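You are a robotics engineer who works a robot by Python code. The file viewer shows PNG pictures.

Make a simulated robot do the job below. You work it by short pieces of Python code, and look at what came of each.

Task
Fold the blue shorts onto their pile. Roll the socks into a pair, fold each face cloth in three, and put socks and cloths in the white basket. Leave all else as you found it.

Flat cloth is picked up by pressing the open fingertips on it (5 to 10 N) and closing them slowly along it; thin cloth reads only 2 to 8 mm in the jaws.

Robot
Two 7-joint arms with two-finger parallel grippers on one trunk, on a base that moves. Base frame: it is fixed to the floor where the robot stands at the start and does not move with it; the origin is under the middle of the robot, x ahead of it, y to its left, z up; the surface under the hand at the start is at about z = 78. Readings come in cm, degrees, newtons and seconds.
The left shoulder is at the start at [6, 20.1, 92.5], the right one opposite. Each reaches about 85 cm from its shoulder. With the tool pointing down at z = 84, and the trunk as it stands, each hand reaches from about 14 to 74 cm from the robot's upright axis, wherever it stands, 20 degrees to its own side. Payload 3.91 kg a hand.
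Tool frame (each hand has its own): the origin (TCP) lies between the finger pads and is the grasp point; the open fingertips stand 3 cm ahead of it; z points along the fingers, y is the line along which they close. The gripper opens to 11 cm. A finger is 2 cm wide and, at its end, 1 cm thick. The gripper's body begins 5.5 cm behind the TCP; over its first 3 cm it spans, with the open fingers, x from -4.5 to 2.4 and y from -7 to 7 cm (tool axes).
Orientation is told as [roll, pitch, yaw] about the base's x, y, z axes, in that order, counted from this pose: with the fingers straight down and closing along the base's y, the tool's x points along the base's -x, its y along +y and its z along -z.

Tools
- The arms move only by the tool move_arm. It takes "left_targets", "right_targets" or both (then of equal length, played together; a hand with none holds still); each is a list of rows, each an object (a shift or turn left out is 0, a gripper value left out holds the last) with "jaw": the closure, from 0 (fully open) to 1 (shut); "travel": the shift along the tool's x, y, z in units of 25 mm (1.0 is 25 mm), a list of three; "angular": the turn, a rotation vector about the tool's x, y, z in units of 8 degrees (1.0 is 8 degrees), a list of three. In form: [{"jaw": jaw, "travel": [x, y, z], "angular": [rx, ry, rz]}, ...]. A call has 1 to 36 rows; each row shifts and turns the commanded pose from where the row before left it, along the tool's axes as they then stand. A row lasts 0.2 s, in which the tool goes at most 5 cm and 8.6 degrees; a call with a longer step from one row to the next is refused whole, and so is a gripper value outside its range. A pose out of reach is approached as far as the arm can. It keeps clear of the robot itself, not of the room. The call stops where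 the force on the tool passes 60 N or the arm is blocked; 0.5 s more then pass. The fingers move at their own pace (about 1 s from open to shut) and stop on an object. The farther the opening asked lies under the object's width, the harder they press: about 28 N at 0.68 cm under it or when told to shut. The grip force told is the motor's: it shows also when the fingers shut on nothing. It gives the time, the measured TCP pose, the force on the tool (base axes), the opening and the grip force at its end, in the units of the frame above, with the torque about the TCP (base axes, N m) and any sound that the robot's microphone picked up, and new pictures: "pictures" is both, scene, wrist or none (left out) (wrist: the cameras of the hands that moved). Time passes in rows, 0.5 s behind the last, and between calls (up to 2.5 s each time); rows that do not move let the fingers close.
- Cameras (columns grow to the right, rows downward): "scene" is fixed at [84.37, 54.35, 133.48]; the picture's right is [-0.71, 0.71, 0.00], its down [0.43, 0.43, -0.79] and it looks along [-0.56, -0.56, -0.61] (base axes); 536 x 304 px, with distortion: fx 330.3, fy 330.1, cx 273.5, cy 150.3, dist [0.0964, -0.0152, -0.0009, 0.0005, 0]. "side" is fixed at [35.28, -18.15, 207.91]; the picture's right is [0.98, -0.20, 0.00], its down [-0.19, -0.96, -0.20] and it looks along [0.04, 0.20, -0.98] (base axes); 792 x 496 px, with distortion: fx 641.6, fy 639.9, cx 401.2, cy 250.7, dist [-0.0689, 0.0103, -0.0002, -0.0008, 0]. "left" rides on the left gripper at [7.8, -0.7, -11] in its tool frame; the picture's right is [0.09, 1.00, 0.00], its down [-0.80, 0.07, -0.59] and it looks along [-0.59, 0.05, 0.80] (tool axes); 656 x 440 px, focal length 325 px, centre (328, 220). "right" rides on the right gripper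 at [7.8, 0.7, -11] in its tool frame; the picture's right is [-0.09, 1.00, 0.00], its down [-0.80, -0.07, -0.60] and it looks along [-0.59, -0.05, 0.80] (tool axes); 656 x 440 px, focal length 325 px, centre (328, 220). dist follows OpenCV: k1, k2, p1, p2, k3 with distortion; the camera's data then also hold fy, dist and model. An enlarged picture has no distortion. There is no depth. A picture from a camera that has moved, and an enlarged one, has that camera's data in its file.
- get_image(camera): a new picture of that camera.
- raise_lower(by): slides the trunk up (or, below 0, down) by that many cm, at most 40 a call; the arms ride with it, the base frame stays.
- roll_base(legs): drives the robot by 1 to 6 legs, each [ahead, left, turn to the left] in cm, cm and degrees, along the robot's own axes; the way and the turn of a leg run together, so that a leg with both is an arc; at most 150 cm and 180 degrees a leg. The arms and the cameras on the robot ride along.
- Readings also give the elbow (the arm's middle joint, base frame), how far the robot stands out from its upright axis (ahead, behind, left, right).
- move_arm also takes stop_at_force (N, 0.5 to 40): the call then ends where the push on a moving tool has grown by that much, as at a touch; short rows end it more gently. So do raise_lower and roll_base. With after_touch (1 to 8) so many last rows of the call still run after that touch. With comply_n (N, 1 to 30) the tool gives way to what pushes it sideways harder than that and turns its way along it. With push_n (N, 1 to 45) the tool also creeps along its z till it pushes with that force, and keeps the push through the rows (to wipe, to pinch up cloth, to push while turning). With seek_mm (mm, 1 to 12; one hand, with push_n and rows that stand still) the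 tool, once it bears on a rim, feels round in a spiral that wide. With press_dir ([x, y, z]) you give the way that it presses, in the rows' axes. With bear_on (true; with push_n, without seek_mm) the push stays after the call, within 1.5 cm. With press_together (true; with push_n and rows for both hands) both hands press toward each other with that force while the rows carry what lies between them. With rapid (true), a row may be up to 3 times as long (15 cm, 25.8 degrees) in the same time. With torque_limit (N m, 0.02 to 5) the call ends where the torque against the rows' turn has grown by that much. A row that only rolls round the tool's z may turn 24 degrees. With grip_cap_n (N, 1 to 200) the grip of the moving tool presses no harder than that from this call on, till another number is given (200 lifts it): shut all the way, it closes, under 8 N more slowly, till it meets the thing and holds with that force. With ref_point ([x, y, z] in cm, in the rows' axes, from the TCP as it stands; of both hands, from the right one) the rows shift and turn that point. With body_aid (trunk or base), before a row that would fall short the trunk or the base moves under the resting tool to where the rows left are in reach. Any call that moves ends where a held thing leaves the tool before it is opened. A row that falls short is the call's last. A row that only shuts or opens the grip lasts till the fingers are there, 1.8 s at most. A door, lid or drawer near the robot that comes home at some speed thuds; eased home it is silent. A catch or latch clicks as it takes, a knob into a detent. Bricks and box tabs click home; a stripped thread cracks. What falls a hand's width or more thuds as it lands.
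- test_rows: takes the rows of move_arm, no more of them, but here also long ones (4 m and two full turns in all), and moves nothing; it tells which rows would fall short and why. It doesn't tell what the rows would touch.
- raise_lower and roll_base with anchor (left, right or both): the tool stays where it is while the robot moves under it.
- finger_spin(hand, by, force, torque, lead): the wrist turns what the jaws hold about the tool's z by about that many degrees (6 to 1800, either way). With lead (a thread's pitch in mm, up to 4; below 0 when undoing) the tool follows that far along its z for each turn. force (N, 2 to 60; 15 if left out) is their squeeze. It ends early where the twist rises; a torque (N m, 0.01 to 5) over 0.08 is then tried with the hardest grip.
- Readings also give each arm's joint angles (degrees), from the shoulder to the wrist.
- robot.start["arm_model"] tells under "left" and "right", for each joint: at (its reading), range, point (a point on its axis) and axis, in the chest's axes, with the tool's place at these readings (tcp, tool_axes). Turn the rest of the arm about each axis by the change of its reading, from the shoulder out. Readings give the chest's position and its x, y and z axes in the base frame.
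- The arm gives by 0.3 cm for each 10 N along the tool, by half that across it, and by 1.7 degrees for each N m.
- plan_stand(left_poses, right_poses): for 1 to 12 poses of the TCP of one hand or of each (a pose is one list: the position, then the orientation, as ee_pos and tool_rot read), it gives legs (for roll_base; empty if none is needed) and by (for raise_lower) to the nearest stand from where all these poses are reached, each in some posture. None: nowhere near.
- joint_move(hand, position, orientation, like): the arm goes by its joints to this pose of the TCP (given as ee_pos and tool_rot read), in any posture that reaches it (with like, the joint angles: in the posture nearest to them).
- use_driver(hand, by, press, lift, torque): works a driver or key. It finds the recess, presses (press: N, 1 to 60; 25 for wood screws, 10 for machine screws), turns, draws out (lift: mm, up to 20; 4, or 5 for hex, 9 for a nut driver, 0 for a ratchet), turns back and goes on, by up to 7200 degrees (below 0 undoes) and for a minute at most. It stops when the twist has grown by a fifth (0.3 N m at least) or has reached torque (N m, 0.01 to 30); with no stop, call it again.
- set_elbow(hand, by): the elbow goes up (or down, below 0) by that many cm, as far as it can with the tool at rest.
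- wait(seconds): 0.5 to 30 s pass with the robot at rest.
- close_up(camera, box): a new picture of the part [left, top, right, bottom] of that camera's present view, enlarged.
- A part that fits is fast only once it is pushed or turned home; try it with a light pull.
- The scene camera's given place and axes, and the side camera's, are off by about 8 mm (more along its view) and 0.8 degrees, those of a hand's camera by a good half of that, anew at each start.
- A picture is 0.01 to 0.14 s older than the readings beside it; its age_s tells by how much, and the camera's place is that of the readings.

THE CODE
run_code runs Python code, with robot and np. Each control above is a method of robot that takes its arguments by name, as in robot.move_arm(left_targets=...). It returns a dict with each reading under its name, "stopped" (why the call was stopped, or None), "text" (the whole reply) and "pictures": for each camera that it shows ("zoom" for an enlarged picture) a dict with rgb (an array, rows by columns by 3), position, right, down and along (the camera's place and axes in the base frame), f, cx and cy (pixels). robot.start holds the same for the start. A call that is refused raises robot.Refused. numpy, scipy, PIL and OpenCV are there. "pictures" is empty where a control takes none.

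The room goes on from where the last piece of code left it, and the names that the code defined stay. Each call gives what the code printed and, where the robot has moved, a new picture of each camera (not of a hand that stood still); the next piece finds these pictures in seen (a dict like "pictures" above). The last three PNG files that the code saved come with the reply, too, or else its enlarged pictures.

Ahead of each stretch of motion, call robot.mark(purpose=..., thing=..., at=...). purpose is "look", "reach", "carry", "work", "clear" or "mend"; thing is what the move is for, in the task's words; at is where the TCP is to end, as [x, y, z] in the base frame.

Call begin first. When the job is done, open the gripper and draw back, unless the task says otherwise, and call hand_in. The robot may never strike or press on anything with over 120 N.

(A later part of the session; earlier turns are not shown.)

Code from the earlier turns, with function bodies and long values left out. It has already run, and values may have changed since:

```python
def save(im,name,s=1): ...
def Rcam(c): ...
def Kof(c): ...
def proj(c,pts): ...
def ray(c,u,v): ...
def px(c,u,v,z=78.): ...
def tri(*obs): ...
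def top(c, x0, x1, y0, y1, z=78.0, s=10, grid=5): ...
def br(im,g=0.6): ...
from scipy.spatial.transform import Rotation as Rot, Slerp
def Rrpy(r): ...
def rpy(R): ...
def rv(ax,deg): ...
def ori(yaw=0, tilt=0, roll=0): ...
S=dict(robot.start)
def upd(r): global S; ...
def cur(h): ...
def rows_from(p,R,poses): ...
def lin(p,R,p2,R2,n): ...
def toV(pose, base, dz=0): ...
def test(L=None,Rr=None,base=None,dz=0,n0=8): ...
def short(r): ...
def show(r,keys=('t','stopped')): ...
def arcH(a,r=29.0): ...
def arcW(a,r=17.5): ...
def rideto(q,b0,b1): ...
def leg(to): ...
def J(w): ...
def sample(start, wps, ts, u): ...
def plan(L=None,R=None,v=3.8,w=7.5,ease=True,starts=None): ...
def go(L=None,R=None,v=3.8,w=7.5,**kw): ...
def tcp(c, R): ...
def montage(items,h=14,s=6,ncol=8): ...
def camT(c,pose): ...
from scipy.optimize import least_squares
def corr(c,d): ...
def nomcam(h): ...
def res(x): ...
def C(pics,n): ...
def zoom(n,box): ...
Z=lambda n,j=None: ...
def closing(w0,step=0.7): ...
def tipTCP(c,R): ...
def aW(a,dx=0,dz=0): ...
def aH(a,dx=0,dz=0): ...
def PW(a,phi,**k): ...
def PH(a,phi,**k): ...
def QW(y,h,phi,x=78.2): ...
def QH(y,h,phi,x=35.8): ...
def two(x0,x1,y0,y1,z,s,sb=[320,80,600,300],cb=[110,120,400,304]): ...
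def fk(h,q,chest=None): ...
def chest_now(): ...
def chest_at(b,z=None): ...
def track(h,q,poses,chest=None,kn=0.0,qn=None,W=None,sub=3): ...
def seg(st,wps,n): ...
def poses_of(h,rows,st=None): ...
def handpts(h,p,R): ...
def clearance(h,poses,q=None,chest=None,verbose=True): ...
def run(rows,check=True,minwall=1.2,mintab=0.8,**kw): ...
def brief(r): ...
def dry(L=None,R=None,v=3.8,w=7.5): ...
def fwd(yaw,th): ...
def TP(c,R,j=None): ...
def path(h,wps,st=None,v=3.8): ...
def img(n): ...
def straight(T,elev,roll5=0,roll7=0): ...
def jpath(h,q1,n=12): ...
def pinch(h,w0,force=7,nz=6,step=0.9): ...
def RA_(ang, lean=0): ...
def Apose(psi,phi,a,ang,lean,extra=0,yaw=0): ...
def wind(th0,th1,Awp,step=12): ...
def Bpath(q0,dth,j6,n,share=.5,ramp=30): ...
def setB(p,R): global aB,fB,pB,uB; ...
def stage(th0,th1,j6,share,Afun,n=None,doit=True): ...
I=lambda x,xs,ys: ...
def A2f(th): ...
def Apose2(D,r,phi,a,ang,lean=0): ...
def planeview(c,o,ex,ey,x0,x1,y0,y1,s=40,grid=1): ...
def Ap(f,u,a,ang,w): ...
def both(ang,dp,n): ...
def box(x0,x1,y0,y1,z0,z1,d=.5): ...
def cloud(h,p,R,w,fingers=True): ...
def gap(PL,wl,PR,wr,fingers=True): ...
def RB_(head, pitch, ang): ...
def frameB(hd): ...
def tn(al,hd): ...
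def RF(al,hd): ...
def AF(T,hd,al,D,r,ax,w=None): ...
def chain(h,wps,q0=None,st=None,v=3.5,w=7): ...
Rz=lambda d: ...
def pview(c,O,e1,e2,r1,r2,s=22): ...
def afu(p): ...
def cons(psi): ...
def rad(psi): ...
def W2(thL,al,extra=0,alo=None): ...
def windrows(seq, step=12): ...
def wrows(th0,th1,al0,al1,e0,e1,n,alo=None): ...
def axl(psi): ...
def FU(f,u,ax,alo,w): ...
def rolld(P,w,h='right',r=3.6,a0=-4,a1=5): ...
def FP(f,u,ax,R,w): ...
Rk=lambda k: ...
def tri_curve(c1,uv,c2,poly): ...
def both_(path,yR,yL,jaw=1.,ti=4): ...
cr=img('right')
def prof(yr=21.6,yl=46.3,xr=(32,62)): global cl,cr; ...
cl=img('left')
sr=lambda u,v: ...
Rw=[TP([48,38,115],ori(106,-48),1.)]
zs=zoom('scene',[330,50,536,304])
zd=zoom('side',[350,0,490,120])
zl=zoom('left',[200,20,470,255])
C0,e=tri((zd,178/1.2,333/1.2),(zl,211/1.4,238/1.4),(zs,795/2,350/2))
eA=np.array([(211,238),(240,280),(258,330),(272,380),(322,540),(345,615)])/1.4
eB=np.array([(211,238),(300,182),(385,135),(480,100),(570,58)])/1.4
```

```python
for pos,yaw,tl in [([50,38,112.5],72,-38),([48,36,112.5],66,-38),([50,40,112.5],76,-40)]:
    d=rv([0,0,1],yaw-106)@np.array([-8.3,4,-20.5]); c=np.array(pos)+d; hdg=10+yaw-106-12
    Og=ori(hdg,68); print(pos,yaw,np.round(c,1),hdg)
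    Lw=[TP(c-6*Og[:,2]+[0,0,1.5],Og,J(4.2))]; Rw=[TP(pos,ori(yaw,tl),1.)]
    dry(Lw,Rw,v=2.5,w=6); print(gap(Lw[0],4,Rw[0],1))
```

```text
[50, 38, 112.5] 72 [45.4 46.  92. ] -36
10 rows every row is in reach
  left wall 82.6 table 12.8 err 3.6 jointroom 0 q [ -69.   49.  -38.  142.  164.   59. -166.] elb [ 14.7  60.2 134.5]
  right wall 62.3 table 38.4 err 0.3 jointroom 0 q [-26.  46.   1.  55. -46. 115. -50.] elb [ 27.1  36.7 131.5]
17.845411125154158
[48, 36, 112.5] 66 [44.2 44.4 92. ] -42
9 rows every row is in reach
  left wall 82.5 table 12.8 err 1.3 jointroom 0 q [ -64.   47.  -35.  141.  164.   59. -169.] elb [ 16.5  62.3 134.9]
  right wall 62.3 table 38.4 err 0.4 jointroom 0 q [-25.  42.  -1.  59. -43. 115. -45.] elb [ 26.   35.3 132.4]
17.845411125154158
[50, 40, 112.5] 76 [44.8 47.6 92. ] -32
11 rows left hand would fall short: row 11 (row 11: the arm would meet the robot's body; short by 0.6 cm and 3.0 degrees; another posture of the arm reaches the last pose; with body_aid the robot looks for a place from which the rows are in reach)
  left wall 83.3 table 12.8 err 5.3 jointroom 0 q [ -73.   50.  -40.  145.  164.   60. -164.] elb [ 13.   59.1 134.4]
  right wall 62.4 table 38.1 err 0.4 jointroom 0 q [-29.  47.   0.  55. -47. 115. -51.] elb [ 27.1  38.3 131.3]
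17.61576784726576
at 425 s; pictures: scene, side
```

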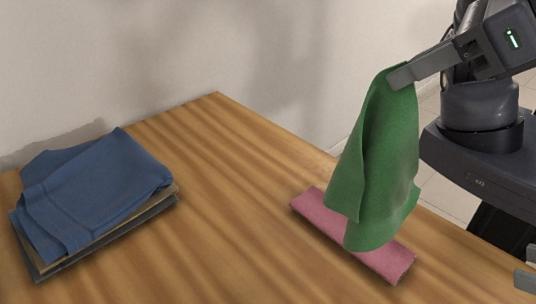

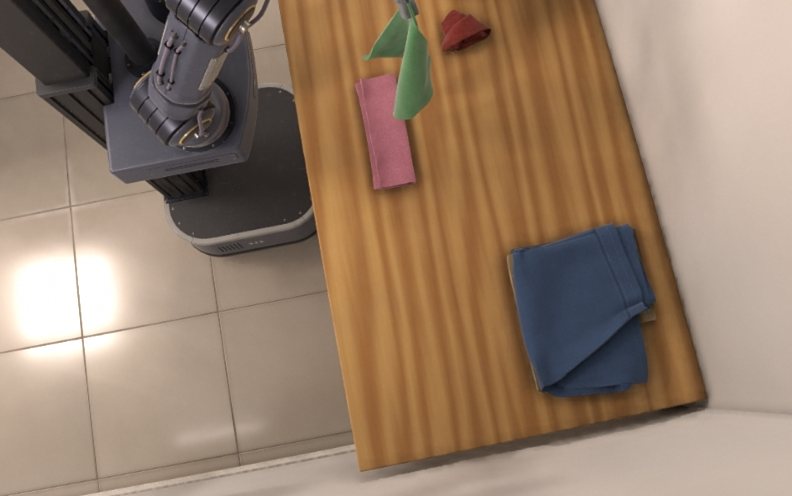

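```python
RNG=np.array(robot.start['arm_model']['left']['range'])
def room(h,wps):
    o,ps=chain(h,wps); q=np.array([x[0] for x in o]); return float(np.min(np.minimum(q-RNG[:,0],RNG[:,1]-q))),np.round(q[-1]),np.round(o[-1][1])
for pos,yaw,tl in [([52,38,113],84,-42),([52,32,113],80,-42),([56,34,113],84,-42),([50,28,113],74,-42),([56,28,113],80,-42),([46,28,113],70,-42)]:
    d=rv([0,0,1],yaw-106)@np.array([-8.3,4,-20.5]); c=np.array(pos)+d
    print(pos,yaw,np.round(c,1),'R',room('right',[TP(pos,ori(yaw,tl),1.)]))
    for dh,tt in [(-20,55),(-28,55)]:
        hdg=10+yaw-106+dh; Og=ori(hdg,tt)
        print('    L',hdg,tt,room('left',[TP(c-6*Og[:,2]+[0,0,1.5],Og,J(4.2)),TP(c+2.3*Og[:,2]+[0,0,1.5],Og,J(4.2))]))
```

```text
[52, 38, 113] 84 [45.8 44.8 92.5] R (1.0871851976636435, array([-26.,  46.,   7.,  56., -57., 114., -58.]), array([ 28.,  37., 131.]))
    L -32 55 (0.0, array([ -75.,   59.,  -46.,  119.,  164.,   28., -142.]), array([ 13.,  55., 132.]))
    L -40 55 (0.0, array([ -60.,   50.,  -31.,  119.,  163.,   29., -162.]), array([ 19.,  61., 134.]))
[52, 32, 113] 80 [46.3 39.2 92.5] R (3.493673444767836, array([-20.,  42.,   5.,  59., -57., 112., -60.]), array([ 27.,  34., 132.]))
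    L -36 55 (0.0, array([ -75.,   61.,  -41.,  111.,  164.,   23., -143.]), array([ 13.,  54., 131.]))
    L -44 55 (0.0, array([ -60.,   54.,  -27.,  111.,  163.,   24., -161.]), array([ 19.,  60., 132.]))
[56, 34, 113] 84 [49.8 40.8 92.5] R (2.690027858200523, array([-21.,  50.,   5.,  47., -60., 112., -67.]), array([ 30.,  36., 129.]))
    L -32 55 (0.0, array([ -70.,   62.,  -42.,  107.,  163.,   21., -142.]), array([ 16.,  54., 130.]))
    L -40 55 (0.0, array([ -57.,   55.,  -27.,  107.,  163.,   22., -161.]), array([ 21.,  60., 132.]))
[50, 28, 113] 74 [45.1 35.8 92.5] R (3.821974994624668, array([-17.,  38.,   3.,  63., -55., 111., -57.]), array([ 26.,  31., 133.]))
    L -42 55 (0.0, array([ -72.,   60.,  -35.,  108.,  163.,   22., -149.]), array([ 15.,  55., 131.]))
    L -50 55 (0.0, array([ -55.,   54.,  -18.,  108.,  163.,   22., -168.]), array([ 21.,  61., 132.]))
[56, 28, 113] 80 [50.3 35.2 92.5] R (4.752102016350534, array([-16.,  47.,   3.,  48., -60., 110., -69.]), array([ 29.,  33., 130.]))
    L -36 55 (0.0, array([ -69.,   64.,  -36.,   98.,  163.,   16., -144.]), array([ 17.,  53., 129.]))
    L -44 55 (0.0, array([ -56.,   58.,  -22.,   98.,  163.,   17., -162.]), array([ 22.,  59., 130.]))
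[46, 28, 113] 70 [41.6 36.1 92.5] R (3.110269090470041, array([-18.,  33.,   3.,  72., -52., 112., -51.]), array([ 23.,  30., 134.]))
    L -46 55 (0.0, array([ -73.,   57.,  -33.,  114.,  163.,   26., -152.]), array([ 14.,  56., 132.]))
    L -54 55 (0.0, array([ -56.,   51.,  -16.,  113.,  162.,   25., -171.]), array([ 20.,  62., 133.]))
at 425 s; pictures: none, as the robot has not moved
```

```python
def ik(h,P,q0):
    def f(q):
        p,R,_,_=fk(h,q); return np.r_[p-P[0],20*Rot.from_matrix(R@P[1].T).as_rotvec(),0.002*(q-np.array(q0))]
    s=least_squares(f,q0,bounds=(RNG[:,0],RNG[:,1])); return np.round(s.x),round(s.cost,3),np.round(fk(h,s.x)[2][3])
for pos,yaw,tl in [([58,38,113.5],96,-45),([58,40,113.5],100,-45)]:
    d=rv([0,0,1],yaw-106)@np.array([-8.3,4,-20.5]); c=np.array(pos)+d
    print(pos,yaw,np.round(c,1),'R',room('right',[TP(pos,ori(yaw,tl),1.)]))
    hdg=10+yaw-106-18; Og=ori(hdg,60); Pp=TP(c-7*Og[:,2]+[0,0,1.5],Og,J(4.2))
    q,cst,el=ik('left',Pp,[-30,35,0,120,-10,-25,10]); print(hdg,q,cst,el)
    qs=[np.array(S['left_joint angles'])*(1-k)+q*k for k in np.linspace(0,1,7)]
    print([np.round(fk('left',x)[0]+3*fk('left',x)[1][:,2]).astype(int).tolist() for x in qs])
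print(S['left_joint angles'])
```

```text
[58, 38, 113.5] 96 [50.5 43.4 93. ] R (5.992939455371456, array([-25.,  52.,   7.,  47., -65., 109., -73.]), array([ 30.,  38., 129.]))
-18 [-64.  42. -16. 123.  53. -37. -31.] 0.014 [ 15.  65. 136.]
[[47, 57, 99], [47, 52, 95], [46, 49, 93], [46, 47, 91], [45, 46, 91], [45, 45, 93], [45, 45, 98]]
[58, 40, 113.5] 100 [50.2 44.8 93. ] R (7.213808291235054, array([-27.,  52.,   8.,  48., -66., 108., -74.]), array([ 29.,  39., 129.]))
-14 [-59.  41.  -9. 124.  60. -43. -36.] 0.017 [ 17.  66. 136.]
[[47, 57, 99], [47, 52, 96], [47, 48, 93], [46, 47, 92], [46, 46, 92], [45, 46, 94], [44, 47, 98]]
[16.4, 39.4, 17.5, 99.8, 47.0, 55.3, -124.8]
at 425 s; pictures: none, as the robot has not moved
```

```python
Rw=[TP([58.5,40,113.5],ori(100,-45),1.)]
robot.mark(purpose='work',thing='green face cloth',at=[float(x) for x in Rw[-1][0]])
r=go(R=Rw,v=1.8,w=5)
Og=ori(-16,60); c=np.array([50.7,44.8,93.]); Pp=TP(c-7*Og[:,2]+[0,0,1.5],Og,J(4.2))
robot.mark(purpose='reach',thing='green face cloth',at=[float(x) for x in Pp[0]])
r=upd(robot.joint_move(hand='left',position=[float(x) for x in Pp[0]],orientation=[float(x) for x in rpy(Og)],like=[-45,35,0,124,30,-35,-10])); brief(r); print(S['left_joint angles'])
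```

```text
t 427.5 stopped None
  left [47.51, 59.97, 100.05] [0.3, -68.1, -90.1] F [-2.1, 0.0, -0.7] w 3.64 g 0.1 elb [26.0, 89.9, 128.0]
  right [58.11, 42.16, 115.67] [0.0, 44.8, 100.3] F [-0.3, -0.5, -0.7] w 0.28 g 28.0 elb [29.2, 39.1, 129.3]
   robot x, y, heading: [-0.63, 54.96, 0.4]
   stops so far: 1
t 430.8 stopped None
  left [42.36, 47.21, 99.48] [0.0, -60.0, -15.9] F [1.5, -0.4, -1.5] w 3.64 g 0.1 elb [15.7, 65.7, 136.3]
  right [58.12, 42.03, 115.65] [0.0, 44.8, 100.2] F [-0.7, -0.8, -0.4] w 0.28 g 27.9 elb [29.3, 39.1, 129.3]
   robot x, y, heading: [-0.63, 54.96, 0.4]
   stops so far: 1
[-62.5, 40.6, -14.8, 124.1, 55.0, -39.0, -32.3]
at 431 s; pictures: scene, right, left, side
```

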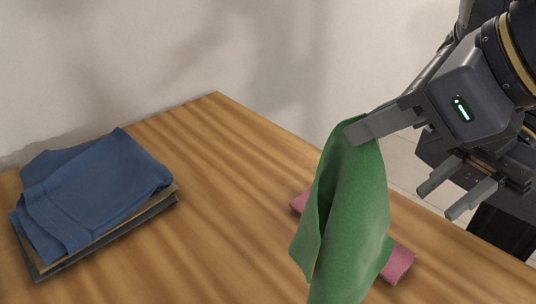

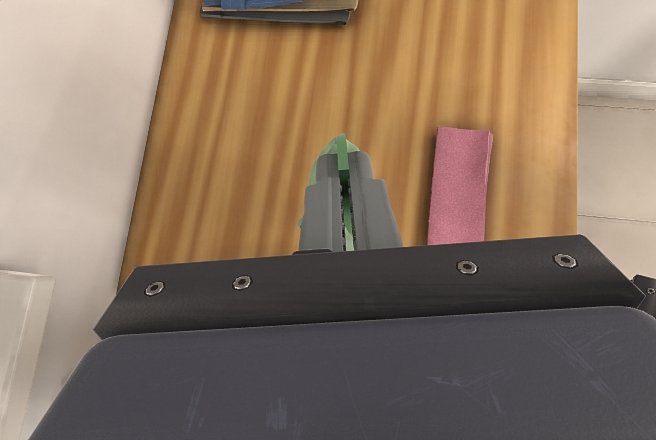

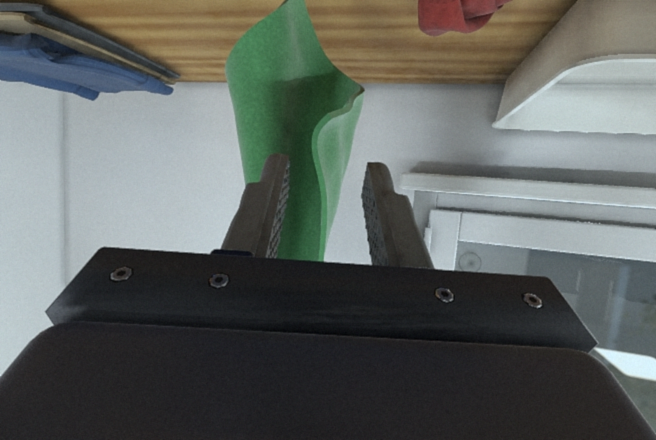

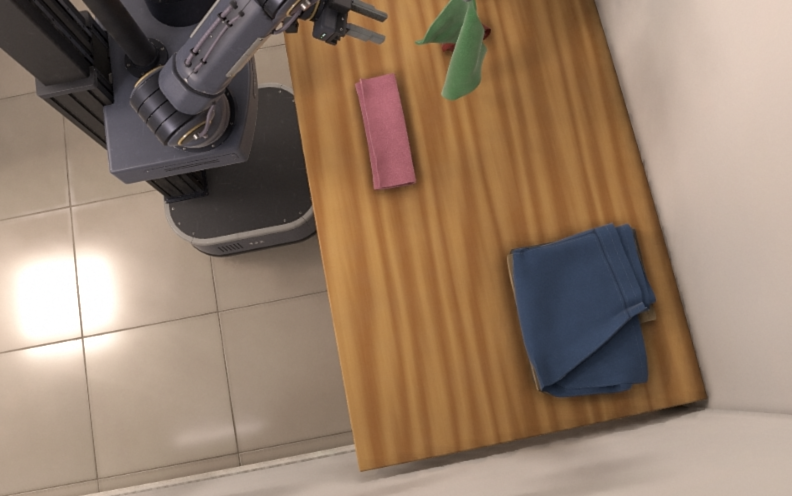

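```python
zd=zoom('side',[390,0,530,120]); zl=zoom('left',[200,20,470,255]); zs=zoom('scene',[290,70,500,304])
save(br(zs,.8),'a.png',2.0)
save(br(zd,.7),'b.png',1.2)
save(br(zl,.8),'c.png',1.4)
```

```text
at 433 s; pictures: a.png, b.png, c.png
```

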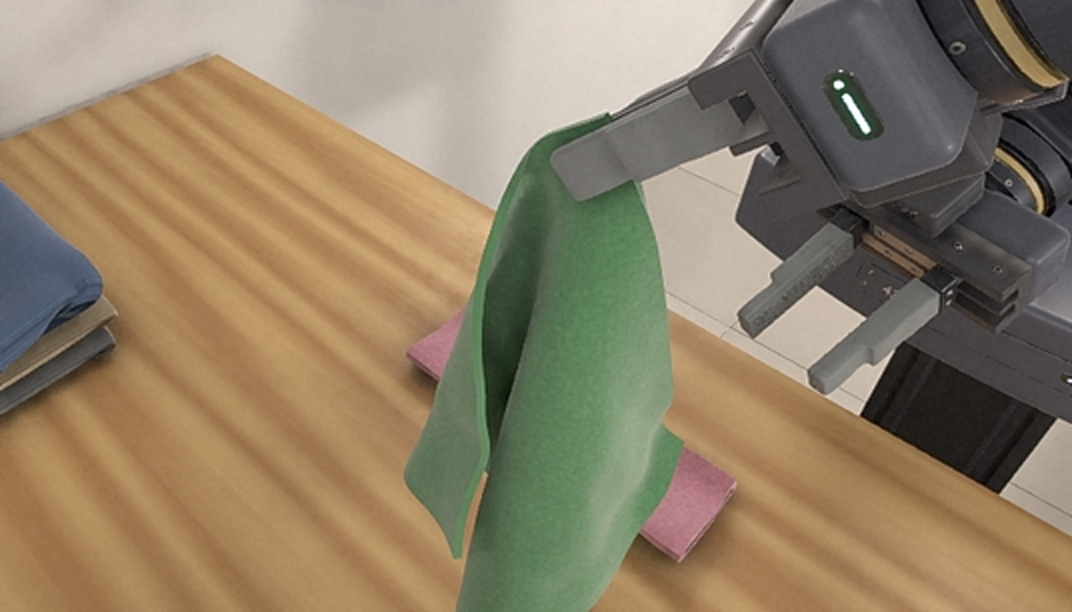

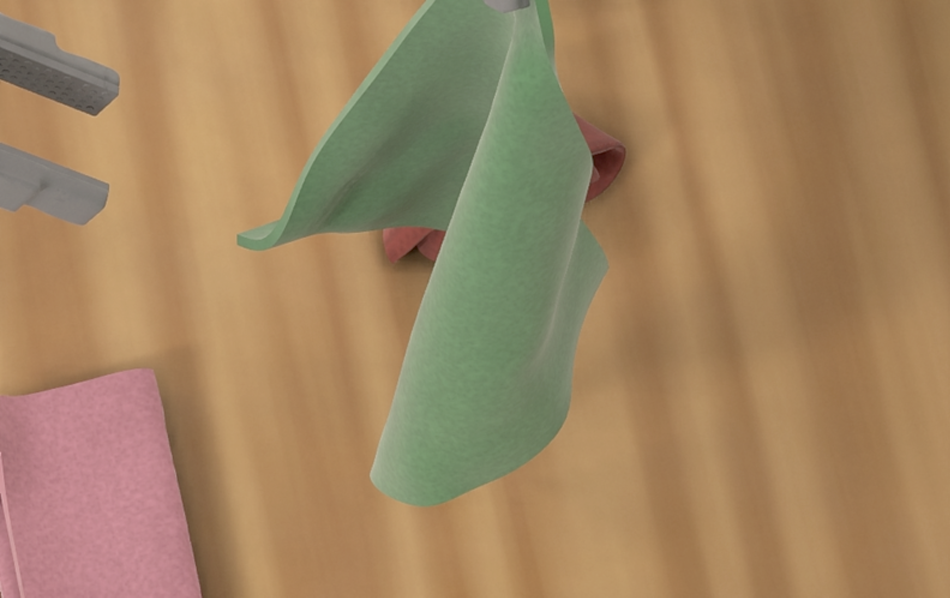

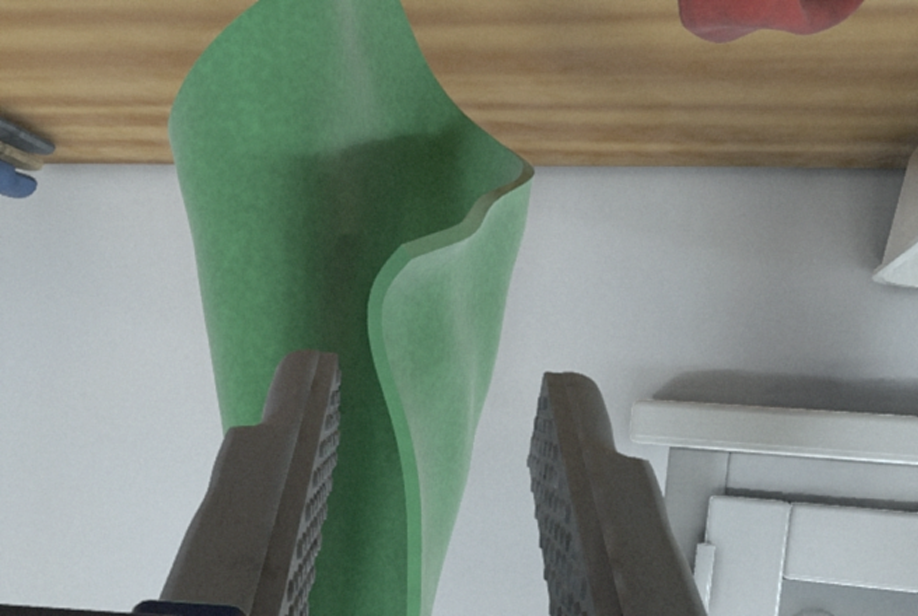

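```python
C0,e=tri((zd,238/1.2,240/1.2),(zl,405/1.4,250/1.4),(zs,683/2,440/2)); print(C0,e)
eA=np.array([(405,250),(378,290),(378,345),(400,420),(412,520),(412,615)])/1.4
for uv in [(280,225),(305,175),(345,115)]: print('edge A',tri_curve(zd,np.array(uv)/1.2,zl,eA))
Og=ori(-10,61); zg=Og[:,2]; tg=C0+1.7*(-Og[:,0])+2.5*zg; print(tg)
Lw=[TP(tg-4.5*zg,Og,J(4.2)),TP(tg,Og,J(4.0))]
dry(L=Lw,v=2.4)
robot.mark(purpose='reach',thing='green face cloth',at=[float(x) for x in Lw[-1][0]])
r=go(L=Lw,v=2.4)
save(br(zoom('left',[200,60,470,255]),.7),'a.png',1.3)
save(br(zoom('side',[390,0,490,70]),.7),'b.png')
```

```text
[49.87 44.48 93.53] [0.29, 0.45, 0.56]
edge A (array([51.18, 43.25, 95.8 ]), 0.01)
edge A (array([52.19, 43.79, 98.27]), 0.01)
edge A (array([ 53.61,  43.97, 101.74]), 0.0)
[52.83498594 43.95719298 93.80482945]
5 rows every row is in reach
  left wall 73.4 table 12.8 err 0.0 jointroom 30 q [-57.  56. -16. 107.  57. -38. -31.] elb [ 20.9  59.7 131.5]
t 436.6 stopped None
  left [50.23, 44.4, 95.26] [-0.4, -61.0, -9.7] F [1.6, -0.4, -1.9] w 4.13 g 0.0 elb [20.8, 59.89, 131.5]
  right [58.11, 42.01, 115.65] [0.0, 44.8, 100.2] F [-0.5, -0.9, -0.4] w 0.28 g 27.5 elb [29.2, 39.1, 129.3]
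   robot x, y, heading: [-0.63, 54.96, 0.4]
   stops so far: 1
at 437 s; pictures: scene, left, side, a.png, b.png
```

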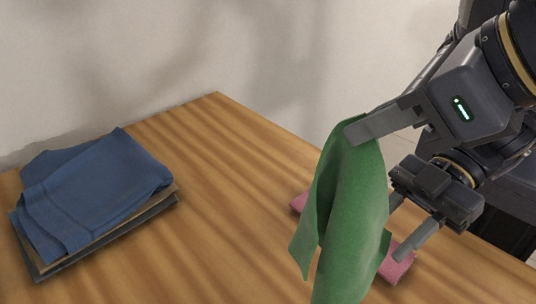

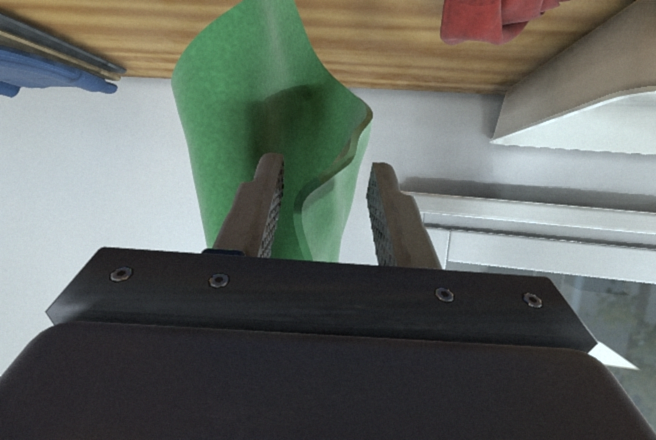

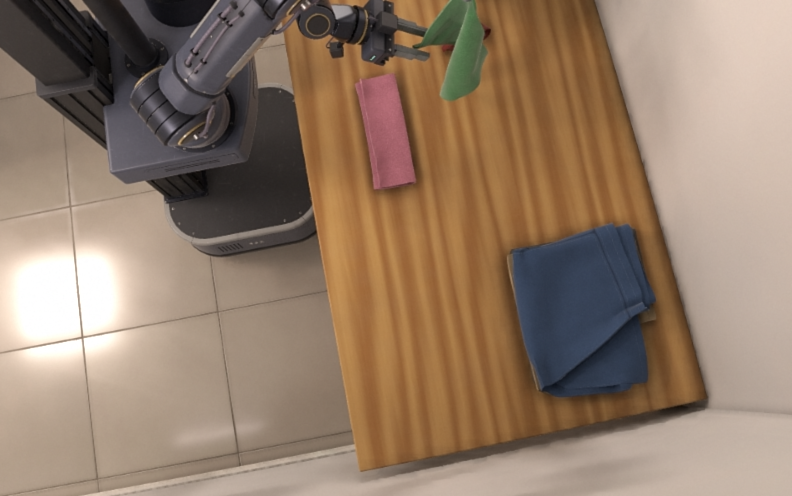

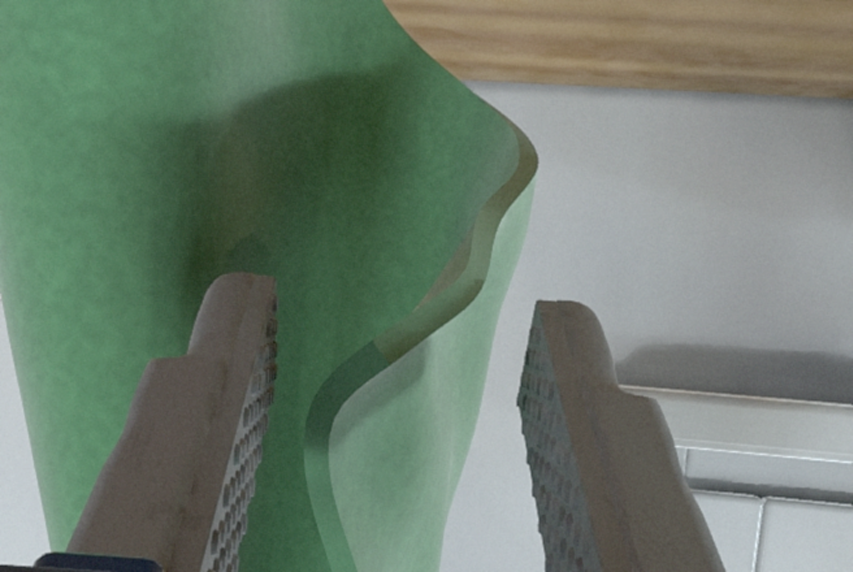

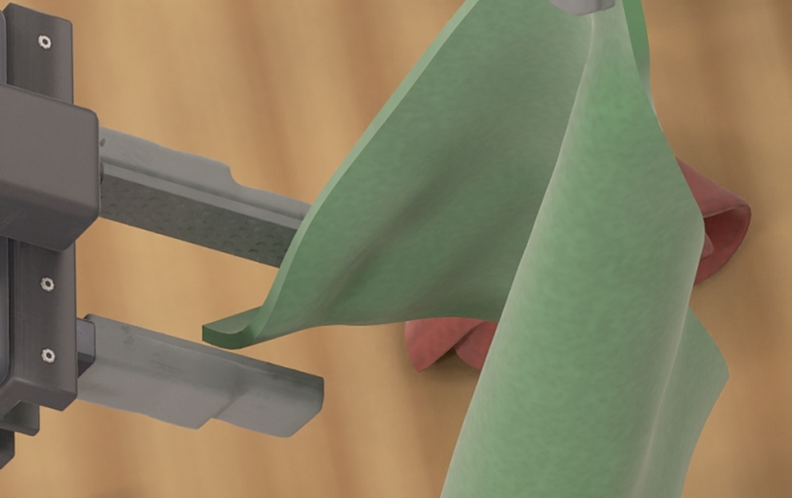

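```python
r=run({'left':Z(1,1.0)})
Rw=[TP([55,44,111],ori(96,-28),1.),TP([51,48.5,108.5],ori(92,-10),1.),TP([48,52,106],ori(90,4),1.)]
Lw=[TP([49.5,54,96],ori(-38,45),1.),TP([48,64.5,100],ori(-66,24),1.),TP([48,71.8,106],ori(-90,4),1.)]
dry(Lw,Rw,v=3.3)
rows=plan(Lw,Rw,3.3); g=min([round(gap(a,1,b,1),1) for a,b in zip(poses_of('left',rows['left']),poses_of('right',rows['right']))]); print(g)
o=track('left',S['left_joint angles'],poses_of('left',rows['left'])); print([np.round(q[0]).astype(int).tolist() for q in o[::2]+[o[-1]]])
```

```text
t 437.7 stopped None
  left [50.25, 44.42, 95.3] [-0.4, -61.0, -9.8] F [1.7, -0.4, -1.8] w 0.28 g 28.1 elb [20.8, 60.0, 131.5]
  right [58.13, 42.01, 115.64] [0.0, 44.8, 100.3] F [-0.6, -0.7, -0.8] w 0.28 g 28.1 elb [29.2, 39.1, 129.3]
   robot x, y, heading: [-0.62, 54.96, 0.4]
   stops so far: 1
15 rows every row is in reach
  left wall 74.8 table 13.4 err 0.0 jointroom 33 q [-14.  24.  -2.  83. -15.  77. -74.] elb [ 18.8  82.4 135.8]
  right wall 58.7 table 36.3 err 0.0 jointroom 7 q [-13.  36.  25.  76. -28.  81. -48.] elb [ 25.   29.6 132.7]
9.7
[[-54, 52, -16, 111, 51, -35, -30], [-44, 40, -14, 118, 31, -22, -32], [-27, 30, -6, 119, 15, -4, -36], [-18, 24, -2, 113, 8, 17, -45], [-13, 22, -2, 105, 4, 38, -54], [-12, 22, -2, 97, -2, 55, -61], [-13, 23, -3, 89, -10, 68, -68], [-14, 24, -2, 83, -15, 77, -74], [-14, 24, -2, 83, -15, 77, -74]]
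at 438 s; pictures: scene, left, side
```

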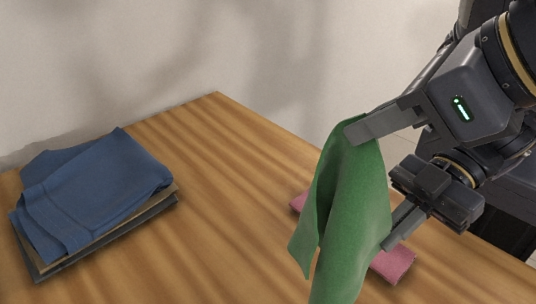

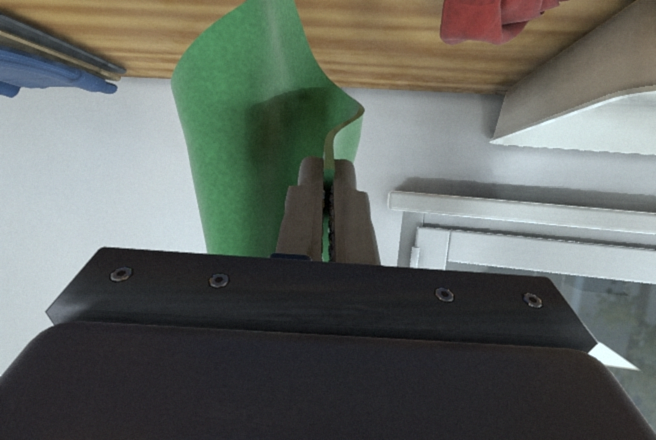

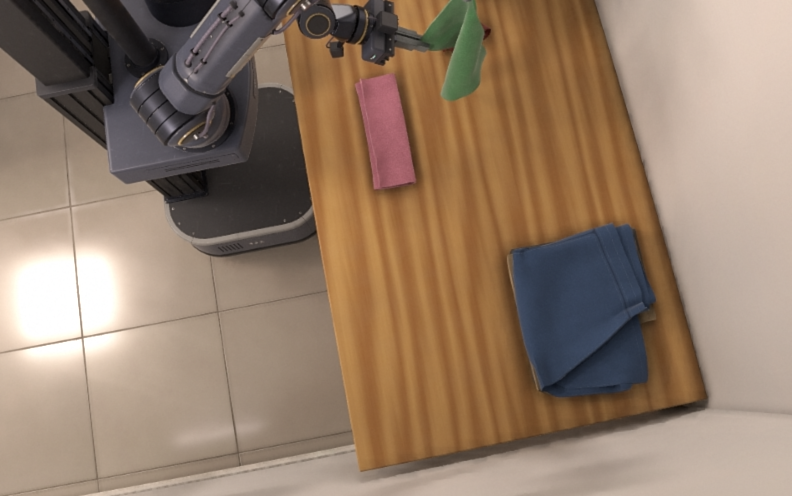

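```python
robot.mark(purpose='work',thing='green face cloth',at=[float(x) for x in Lw[-1][0]])
r=run(rows)
save(np.hstack([br(zoom('right',[220,0,480,255]),.8),br(zoom('left',[200,0,460,255]),.8)]),'a.png')
```

```text
t 442.1 stopped None
  left [47.98, 71.94, 109.06] [0.1, -3.7, -89.7] F [0.0, -0.2, -0.4] w 0.28 g 28.0 elb [18.5, 82.3, 135.9]
  right [48.01, 51.87, 109.0] [0.0, -3.9, 89.6] F [0.0, -0.4, 0.0] w 0.28 g 27.7 elb [24.8, 29.5, 132.7]
   robot x, y, heading: [-0.63, 54.96, 0.4]
   stops so far: 1
at 443 s; pictures: scene, right, left, side, a.png
```

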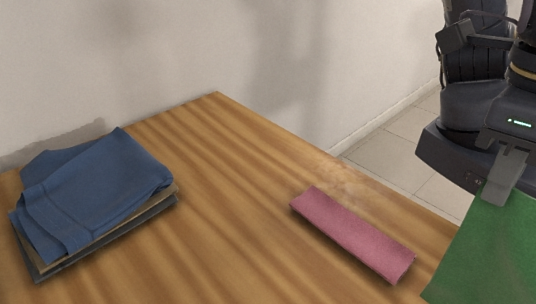

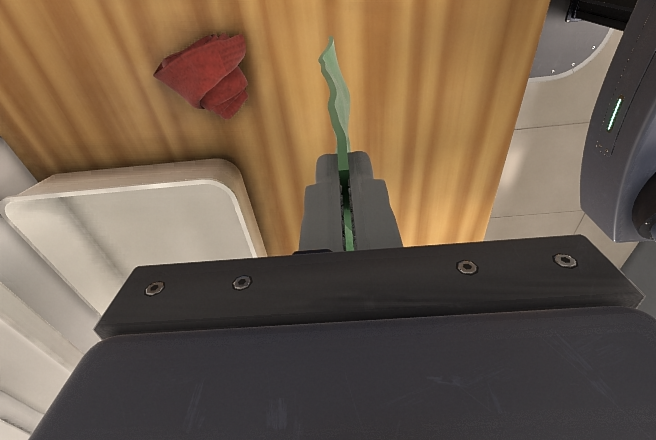

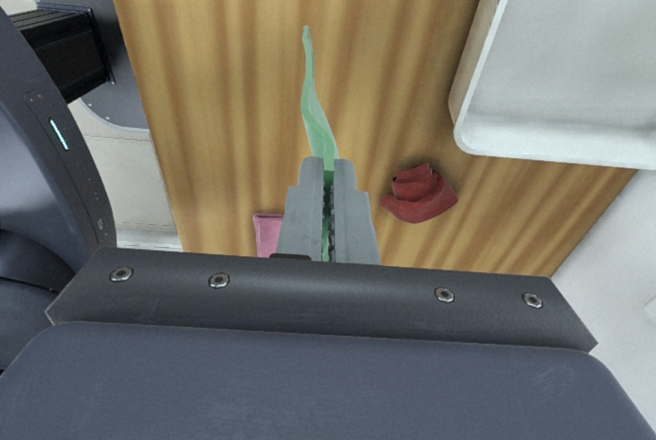

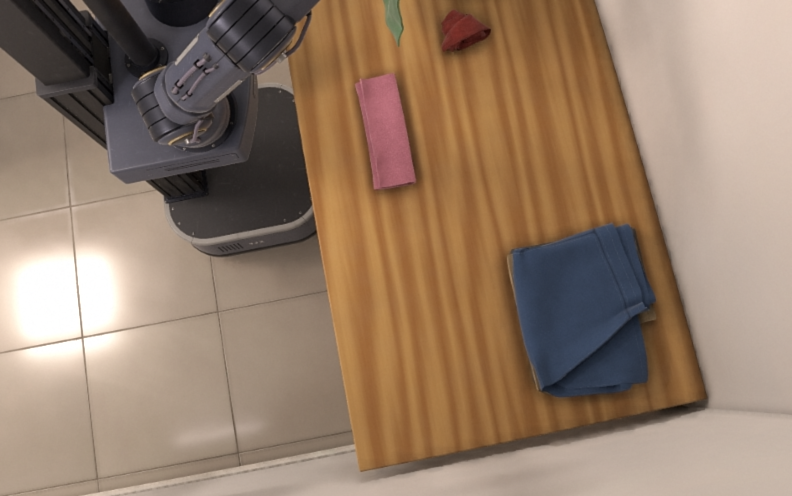

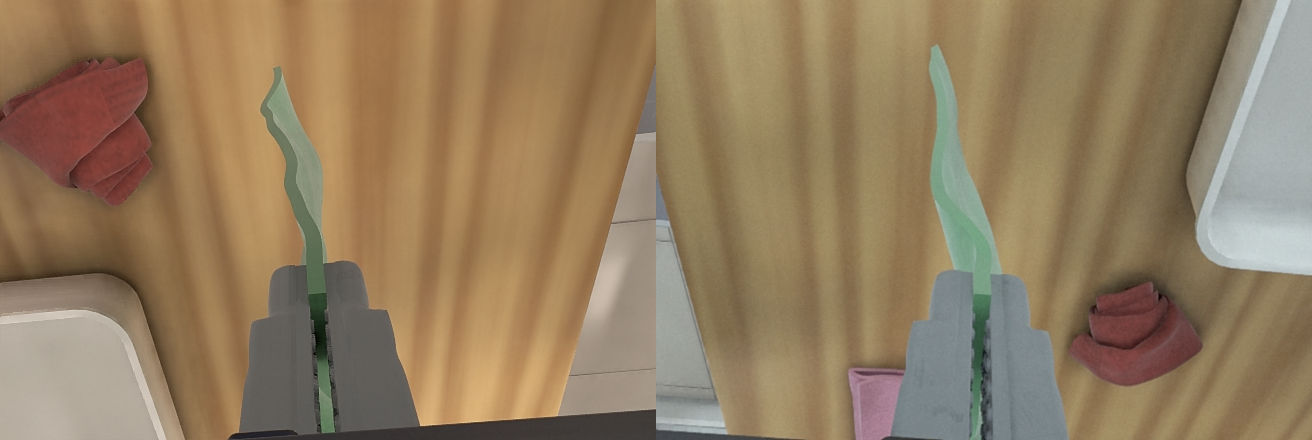

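```python
YR,YL=52.0,73.4
Lw,Rw=both_([(51,105,3),(54,102,8),(51.7,98,12),(43.7,89.7,13),(38.8,86,5),(35.9,84.1,3),(34.5,82.9,-2),(35.4,82.3,-16),(37.3,81.8,-30),(39.5,81.3,-40)],YR,YL)
Lw[0]=(Lw[0][0]-np.array([0,.7,0]),*Lw[0][1:])
dry(Lw,Rw,v=2.5,w=6)
for h,w in(('left',Lw),('right',Rw)): print(room(h,w))
robot.mark(purpose='work',thing='green face cloth',at=[float(x) for x in Rw[-1][0]])
r=go(Lw,Rw,v=2.5,w=6)
prof(50.4,75,(30,58))
```

```text
22 rows every row is in reach
  left wall 99.0 table 5.2 err 0.0 jointroom 25 q [ -0.  58.  -4.  82. -10.  81. -79.] elb [ 34.4  81.1 122.3]
  right wall 58.4 table 5.2 err 0.0 jointroom 31 q [ -0.  70.  24.  75. -22.  84. -51.] elb [ 37.3  30.9 116.4]
(25.33352751984097, array([ -0.,  58.,  -4.,  82., -10.,  81., -79.]), array([ 34.,  81., 122.]))
(31.293959014055716, array([ -0.,  70.,  24.,  75., -22.,  84., -52.]), array([ 37.,  31., 116.]))
t 450.2 stopped None
  left [41.31, 73.56, 83.58] [-40.0, -3.3, -87.7] F [-2.2, -0.8, 0.6] w 0.28 g 27.9 elb [34.1, 81.1, 122.5]
  right [41.47, 51.93, 83.69] [40.0, -3.2, 87.5] F [-0.1, -0.3, 0.1] w 0.28 g 27.5 elb [37.2, 30.8, 116.8]
   robot x, y, heading: [-0.63, 54.96, 0.4]
   stops so far: 1
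at 450 s; pictures: scene, right, left, side, a.png
```

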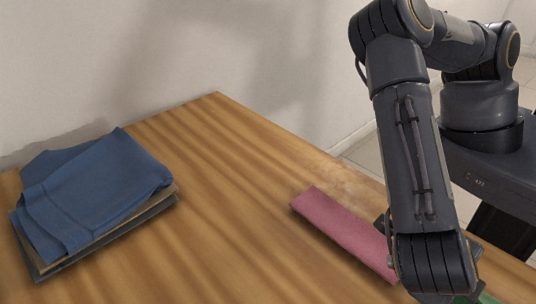

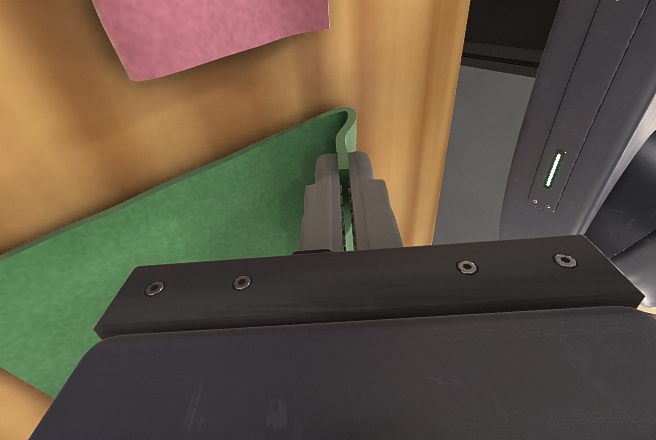

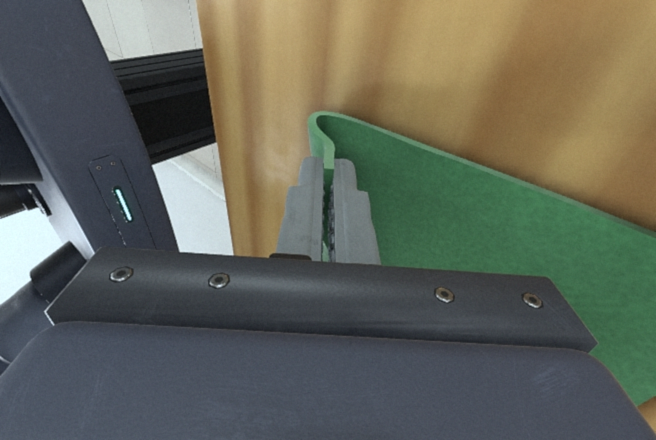

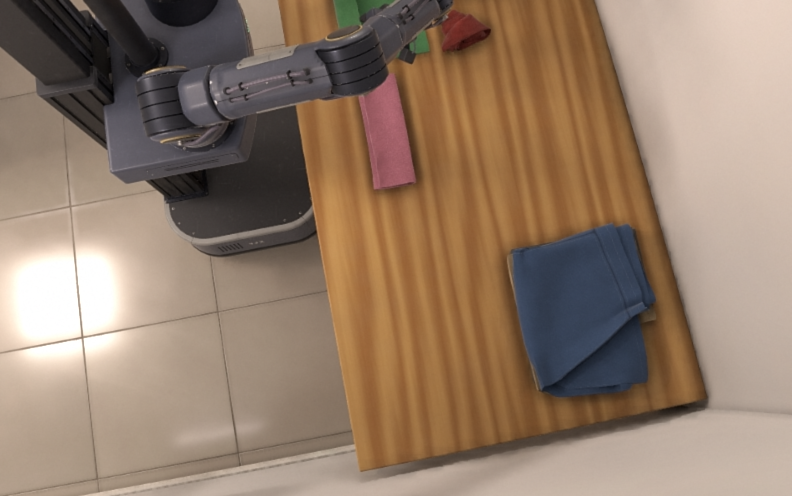

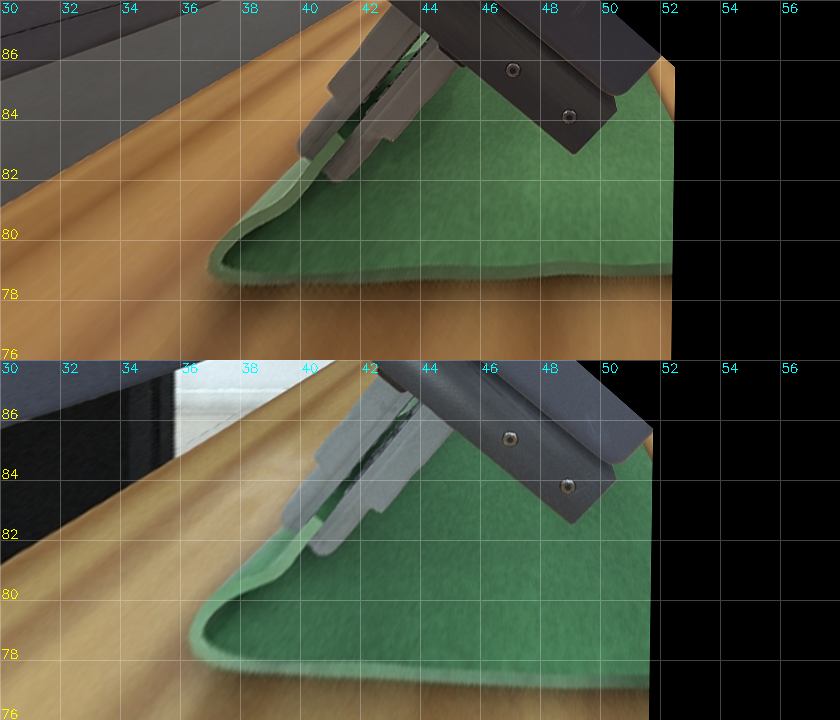

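```python
zd=zoom('side',[325,0,450,80]); save(top(zd,32,60,44,64,78.3,30),'a.png')
print('right cam far edge',px(cr,0,370,78.3),px(cr,50,397,78.3),' side edge',px(cr,10,253,78.3),px(cr,300,121,78.3))
print('left cam far edge',px(cl,656,398,78.3),px(cl,638,408,78.3),' side edge',px(cl,650,231,78.3),px(cl,360,119,78.3))
```

```text
right cam far edge [55.31 55.19 78.3 ] [55.17 58.02 78.3 ]  side edge [52.33 50.79 78.3 ] [39.66 50.44 78.3 ]
left cam far edge [55.33 68.9  78.3 ] [55.33 67.84 78.3 ]  side edge [51.17 75.53 78.3 ] [38.98 75.38 78.3 ]
at 450 s; pictures: a.png
```

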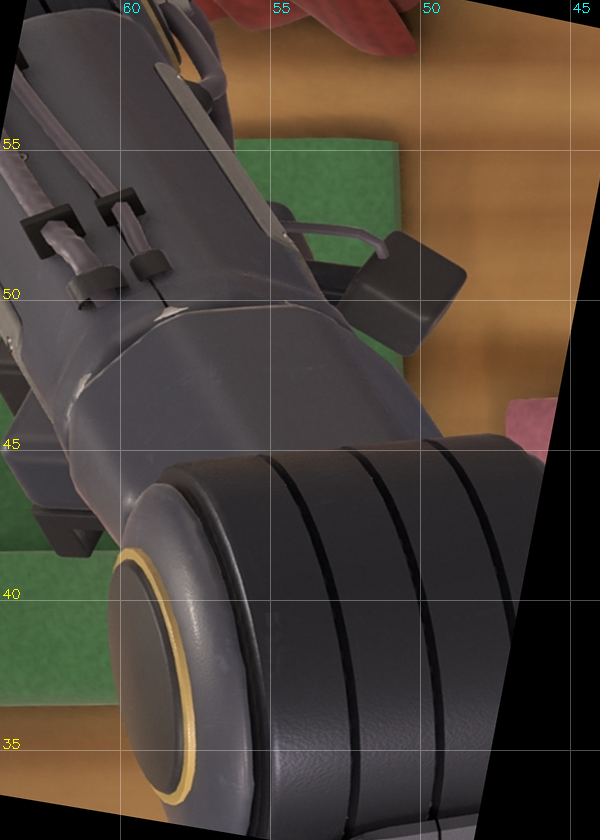

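```python
YR,YL=52.0,73.7
Lw,Rw=both_([(41.8,80.6,-44),(43.1,79.6,-45)],YR,YL)
r=go(Lw,Rw,v=1.2,w=6)
robot.mark(purpose='clear',thing='green face cloth',at=[48.,52.,85.])
Lw,Rw=both_([(43.0,80.1,-45)],YR,YL,J(1.9))
r=run({'left':rows_from(*cur('left'),Lw)+Z(2,J(1.9)),'right':rows_from(*cur('right'),Rw)+Z(2,J(1.9))})
L1,R1=both_([(46.4,82.0,-40)],YR,YL,J(2.2))
L2,R2=both_([(50.3,83.5,-22)],52.2,73.7,J(3.0),2)
L3,R3=both_([(53.8,81.0,-3)],52.4,73.7,J(3.6),0)
robot.mark(purpose='reach',thing='green face cloth',at=[float(x) for x in R3[-1][0]])
r=go(L1+L2+L3,R1+R2+R3,v=2.5)
prof(50.6,75.5,(35,59))
```

```text
t 451.6 stopped None
  left [45.29, 73.95, 81.7] [-45.1, -2.7, -87.2] F [-2.6, -1.3, 0.5] w 0.28 g 27.6 elb [36.8, 80.1, 117.2]
  right [45.18, 51.8, 81.72] [45.0, -2.7, 87.2] F [-0.1, 0.3, 0.2] w 0.28 g 27.5 elb [38.7, 33.1, 112.1]
   robot x, y, heading: [-0.63, 54.96, 0.4]
   stops so far: 1
t 452.7 stopped None
  left [45.09, 73.9, 82.21] [-45.2, -2.7, -87.2] F [-2.5, -1.0, 0.4] w 1.89 g 0.0 elb [36.6, 80.2, 117.7]
  right [45.18, 51.8, 82.18] [45.1, -2.7, 87.2] F [0.2, -0.1, 0.2] w 1.89 g 0.2 elb [38.6, 33.0, 112.4]
   robot x, y, heading: [-0.62, 54.96, 0.4]
   stops so far: 1
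t 454.7 stopped None
  left [54.0, 73.76, 84.0] [-3.0, -0.1, -89.9] F [-0.1, 0.0, 0.3] w 3.5 g 0.0 elb [32.3, 79.4, 125.6]
  right [53.89, 52.37, 83.95] [3.3, -0.3, 89.9] F [-0.2, -0.5, -0.2] w 3.5 g 0.1 elb [35.6, 33.8, 121.0]
   robot x, y, heading: [-0.62, 54.96, 0.4]
   stops so far: 1
at 455 s; pictures: scene, right, left, side, a.png
```

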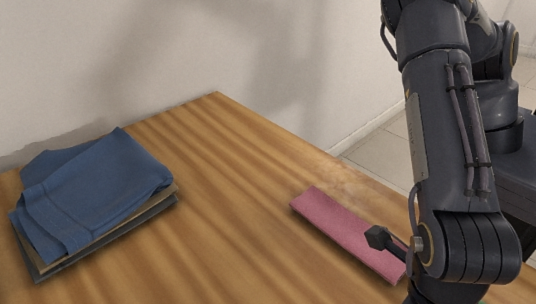

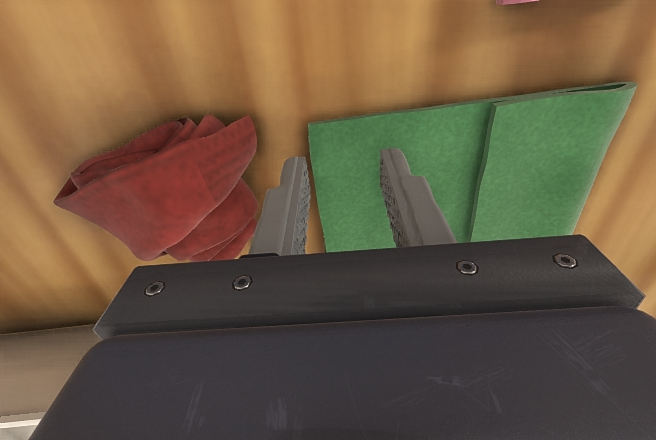

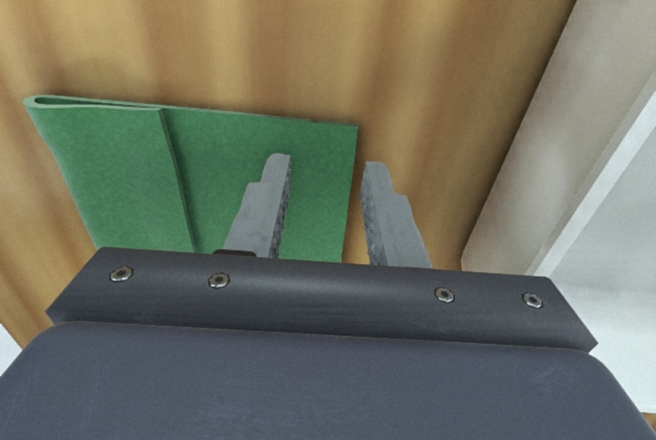

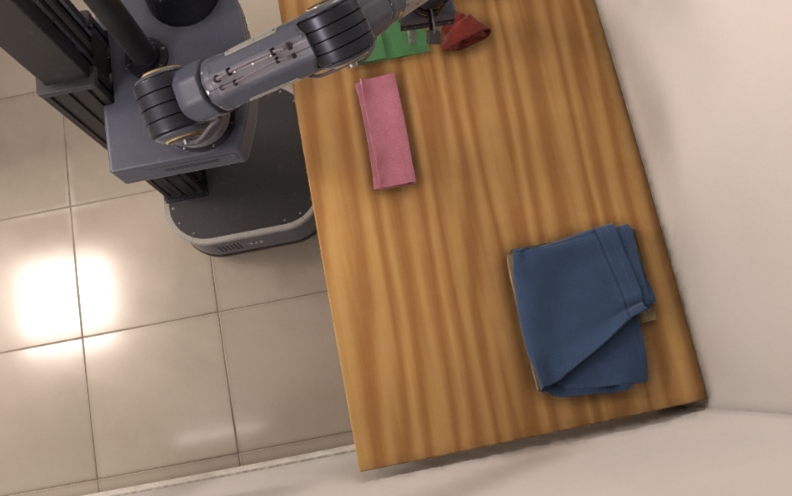

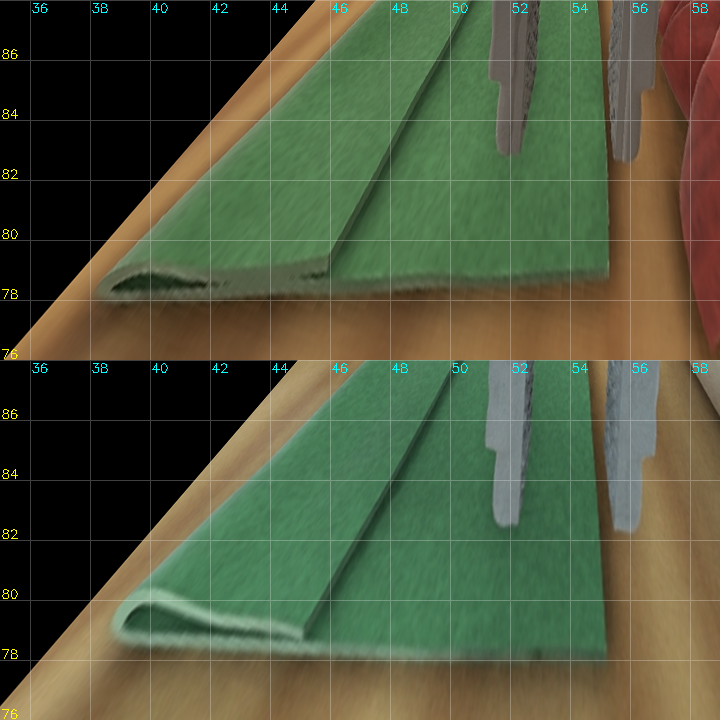

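```python
L3,R3=both_([(53.85,78.9,-3)],52.5,73.8,J(3.5),0)
r=go(L3,R3,v=1.5)
cl_=Z(5)+[dict(travel=[0,0,0],angular=[0,0,0],jaw=J(w)) for w in (2.9,2.3,1.7)]+Z(2,1.0)
r=run({'left':cl_,'right':[dict(q) for q in cl_]},push_n=6)
prof(50.6,75.5,(35,59))
for ln in (38,32):
    Lw,Rw=both_([(52.3,81,8),(49.2,82.8,ln*.55),(45.7,82.4,ln*.85),(43.6,80.9,ln),(42.6,79.85,ln)],52.45,73.8,1.,0)
    dry(Lw,Rw,v=1.8,w=6)
```

```text
t 455.9 stopped None
  left [54.0, 73.77, 81.92] [-3.1, -0.2, -89.9] F [-0.1, -0.4, 0.2] w 3.5 g 0.1 elb [33.2, 79.3, 124.4]
  right [54.02, 52.5, 81.91] [3.0, 0.1, 89.9] F [-0.2, -0.4, 0.1] w 3.5 g 0.1 elb [36.2, 34.4, 119.9]
   robot x, y, heading: [-0.63, 54.96, 0.4]
   stops so far: 1
t 463.8 stopped None
  left [53.87, 73.75, 81.33] [-3.2, 0.2, -89.8] F [-1.5, 1.2, 7.6] w 0.42 g 27.6 elb [33.5, 79.1, 124.0]
  right [53.97, 52.54, 81.29] [2.9, 0.1, 89.8] F [-1.5, -0.1, 5.8] w 0.59 g 4.0 elb [36.4, 34.6, 119.5]
   robot x, y, heading: [-0.63, 54.96, 0.4]
   stops so far: 1
10 rows every row is in reach
  left wall 92.7 table 4.2 err 0.0 jointroom 14 q [-39.  60. -46. 138. -14. -42. -61.] elb [ 28.3  63.6 127.8]
  right wall 63.5 table 4.2 err 0.0 jointroom 26 q [ -40.   58.   -8.  126. -129.   39.   70.] elb [ 27.5  45.6 128.8]
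10 rows every row is in reach
  left wall 94.9 table 5.3 err 0.0 jointroom 17 q [-38.  55. -45. 135. -19. -30. -59.] elb [ 27.3  65.8 129.8]
  right wall 63.5 table 5.3 err 0.0 jointroom 28 q [ -41.   55.  -11.  124. -121.   29.   60.] elb [ 26.6  45.1 129.9]
at 464 s; pictures: scene, right, left, side, a.png
```

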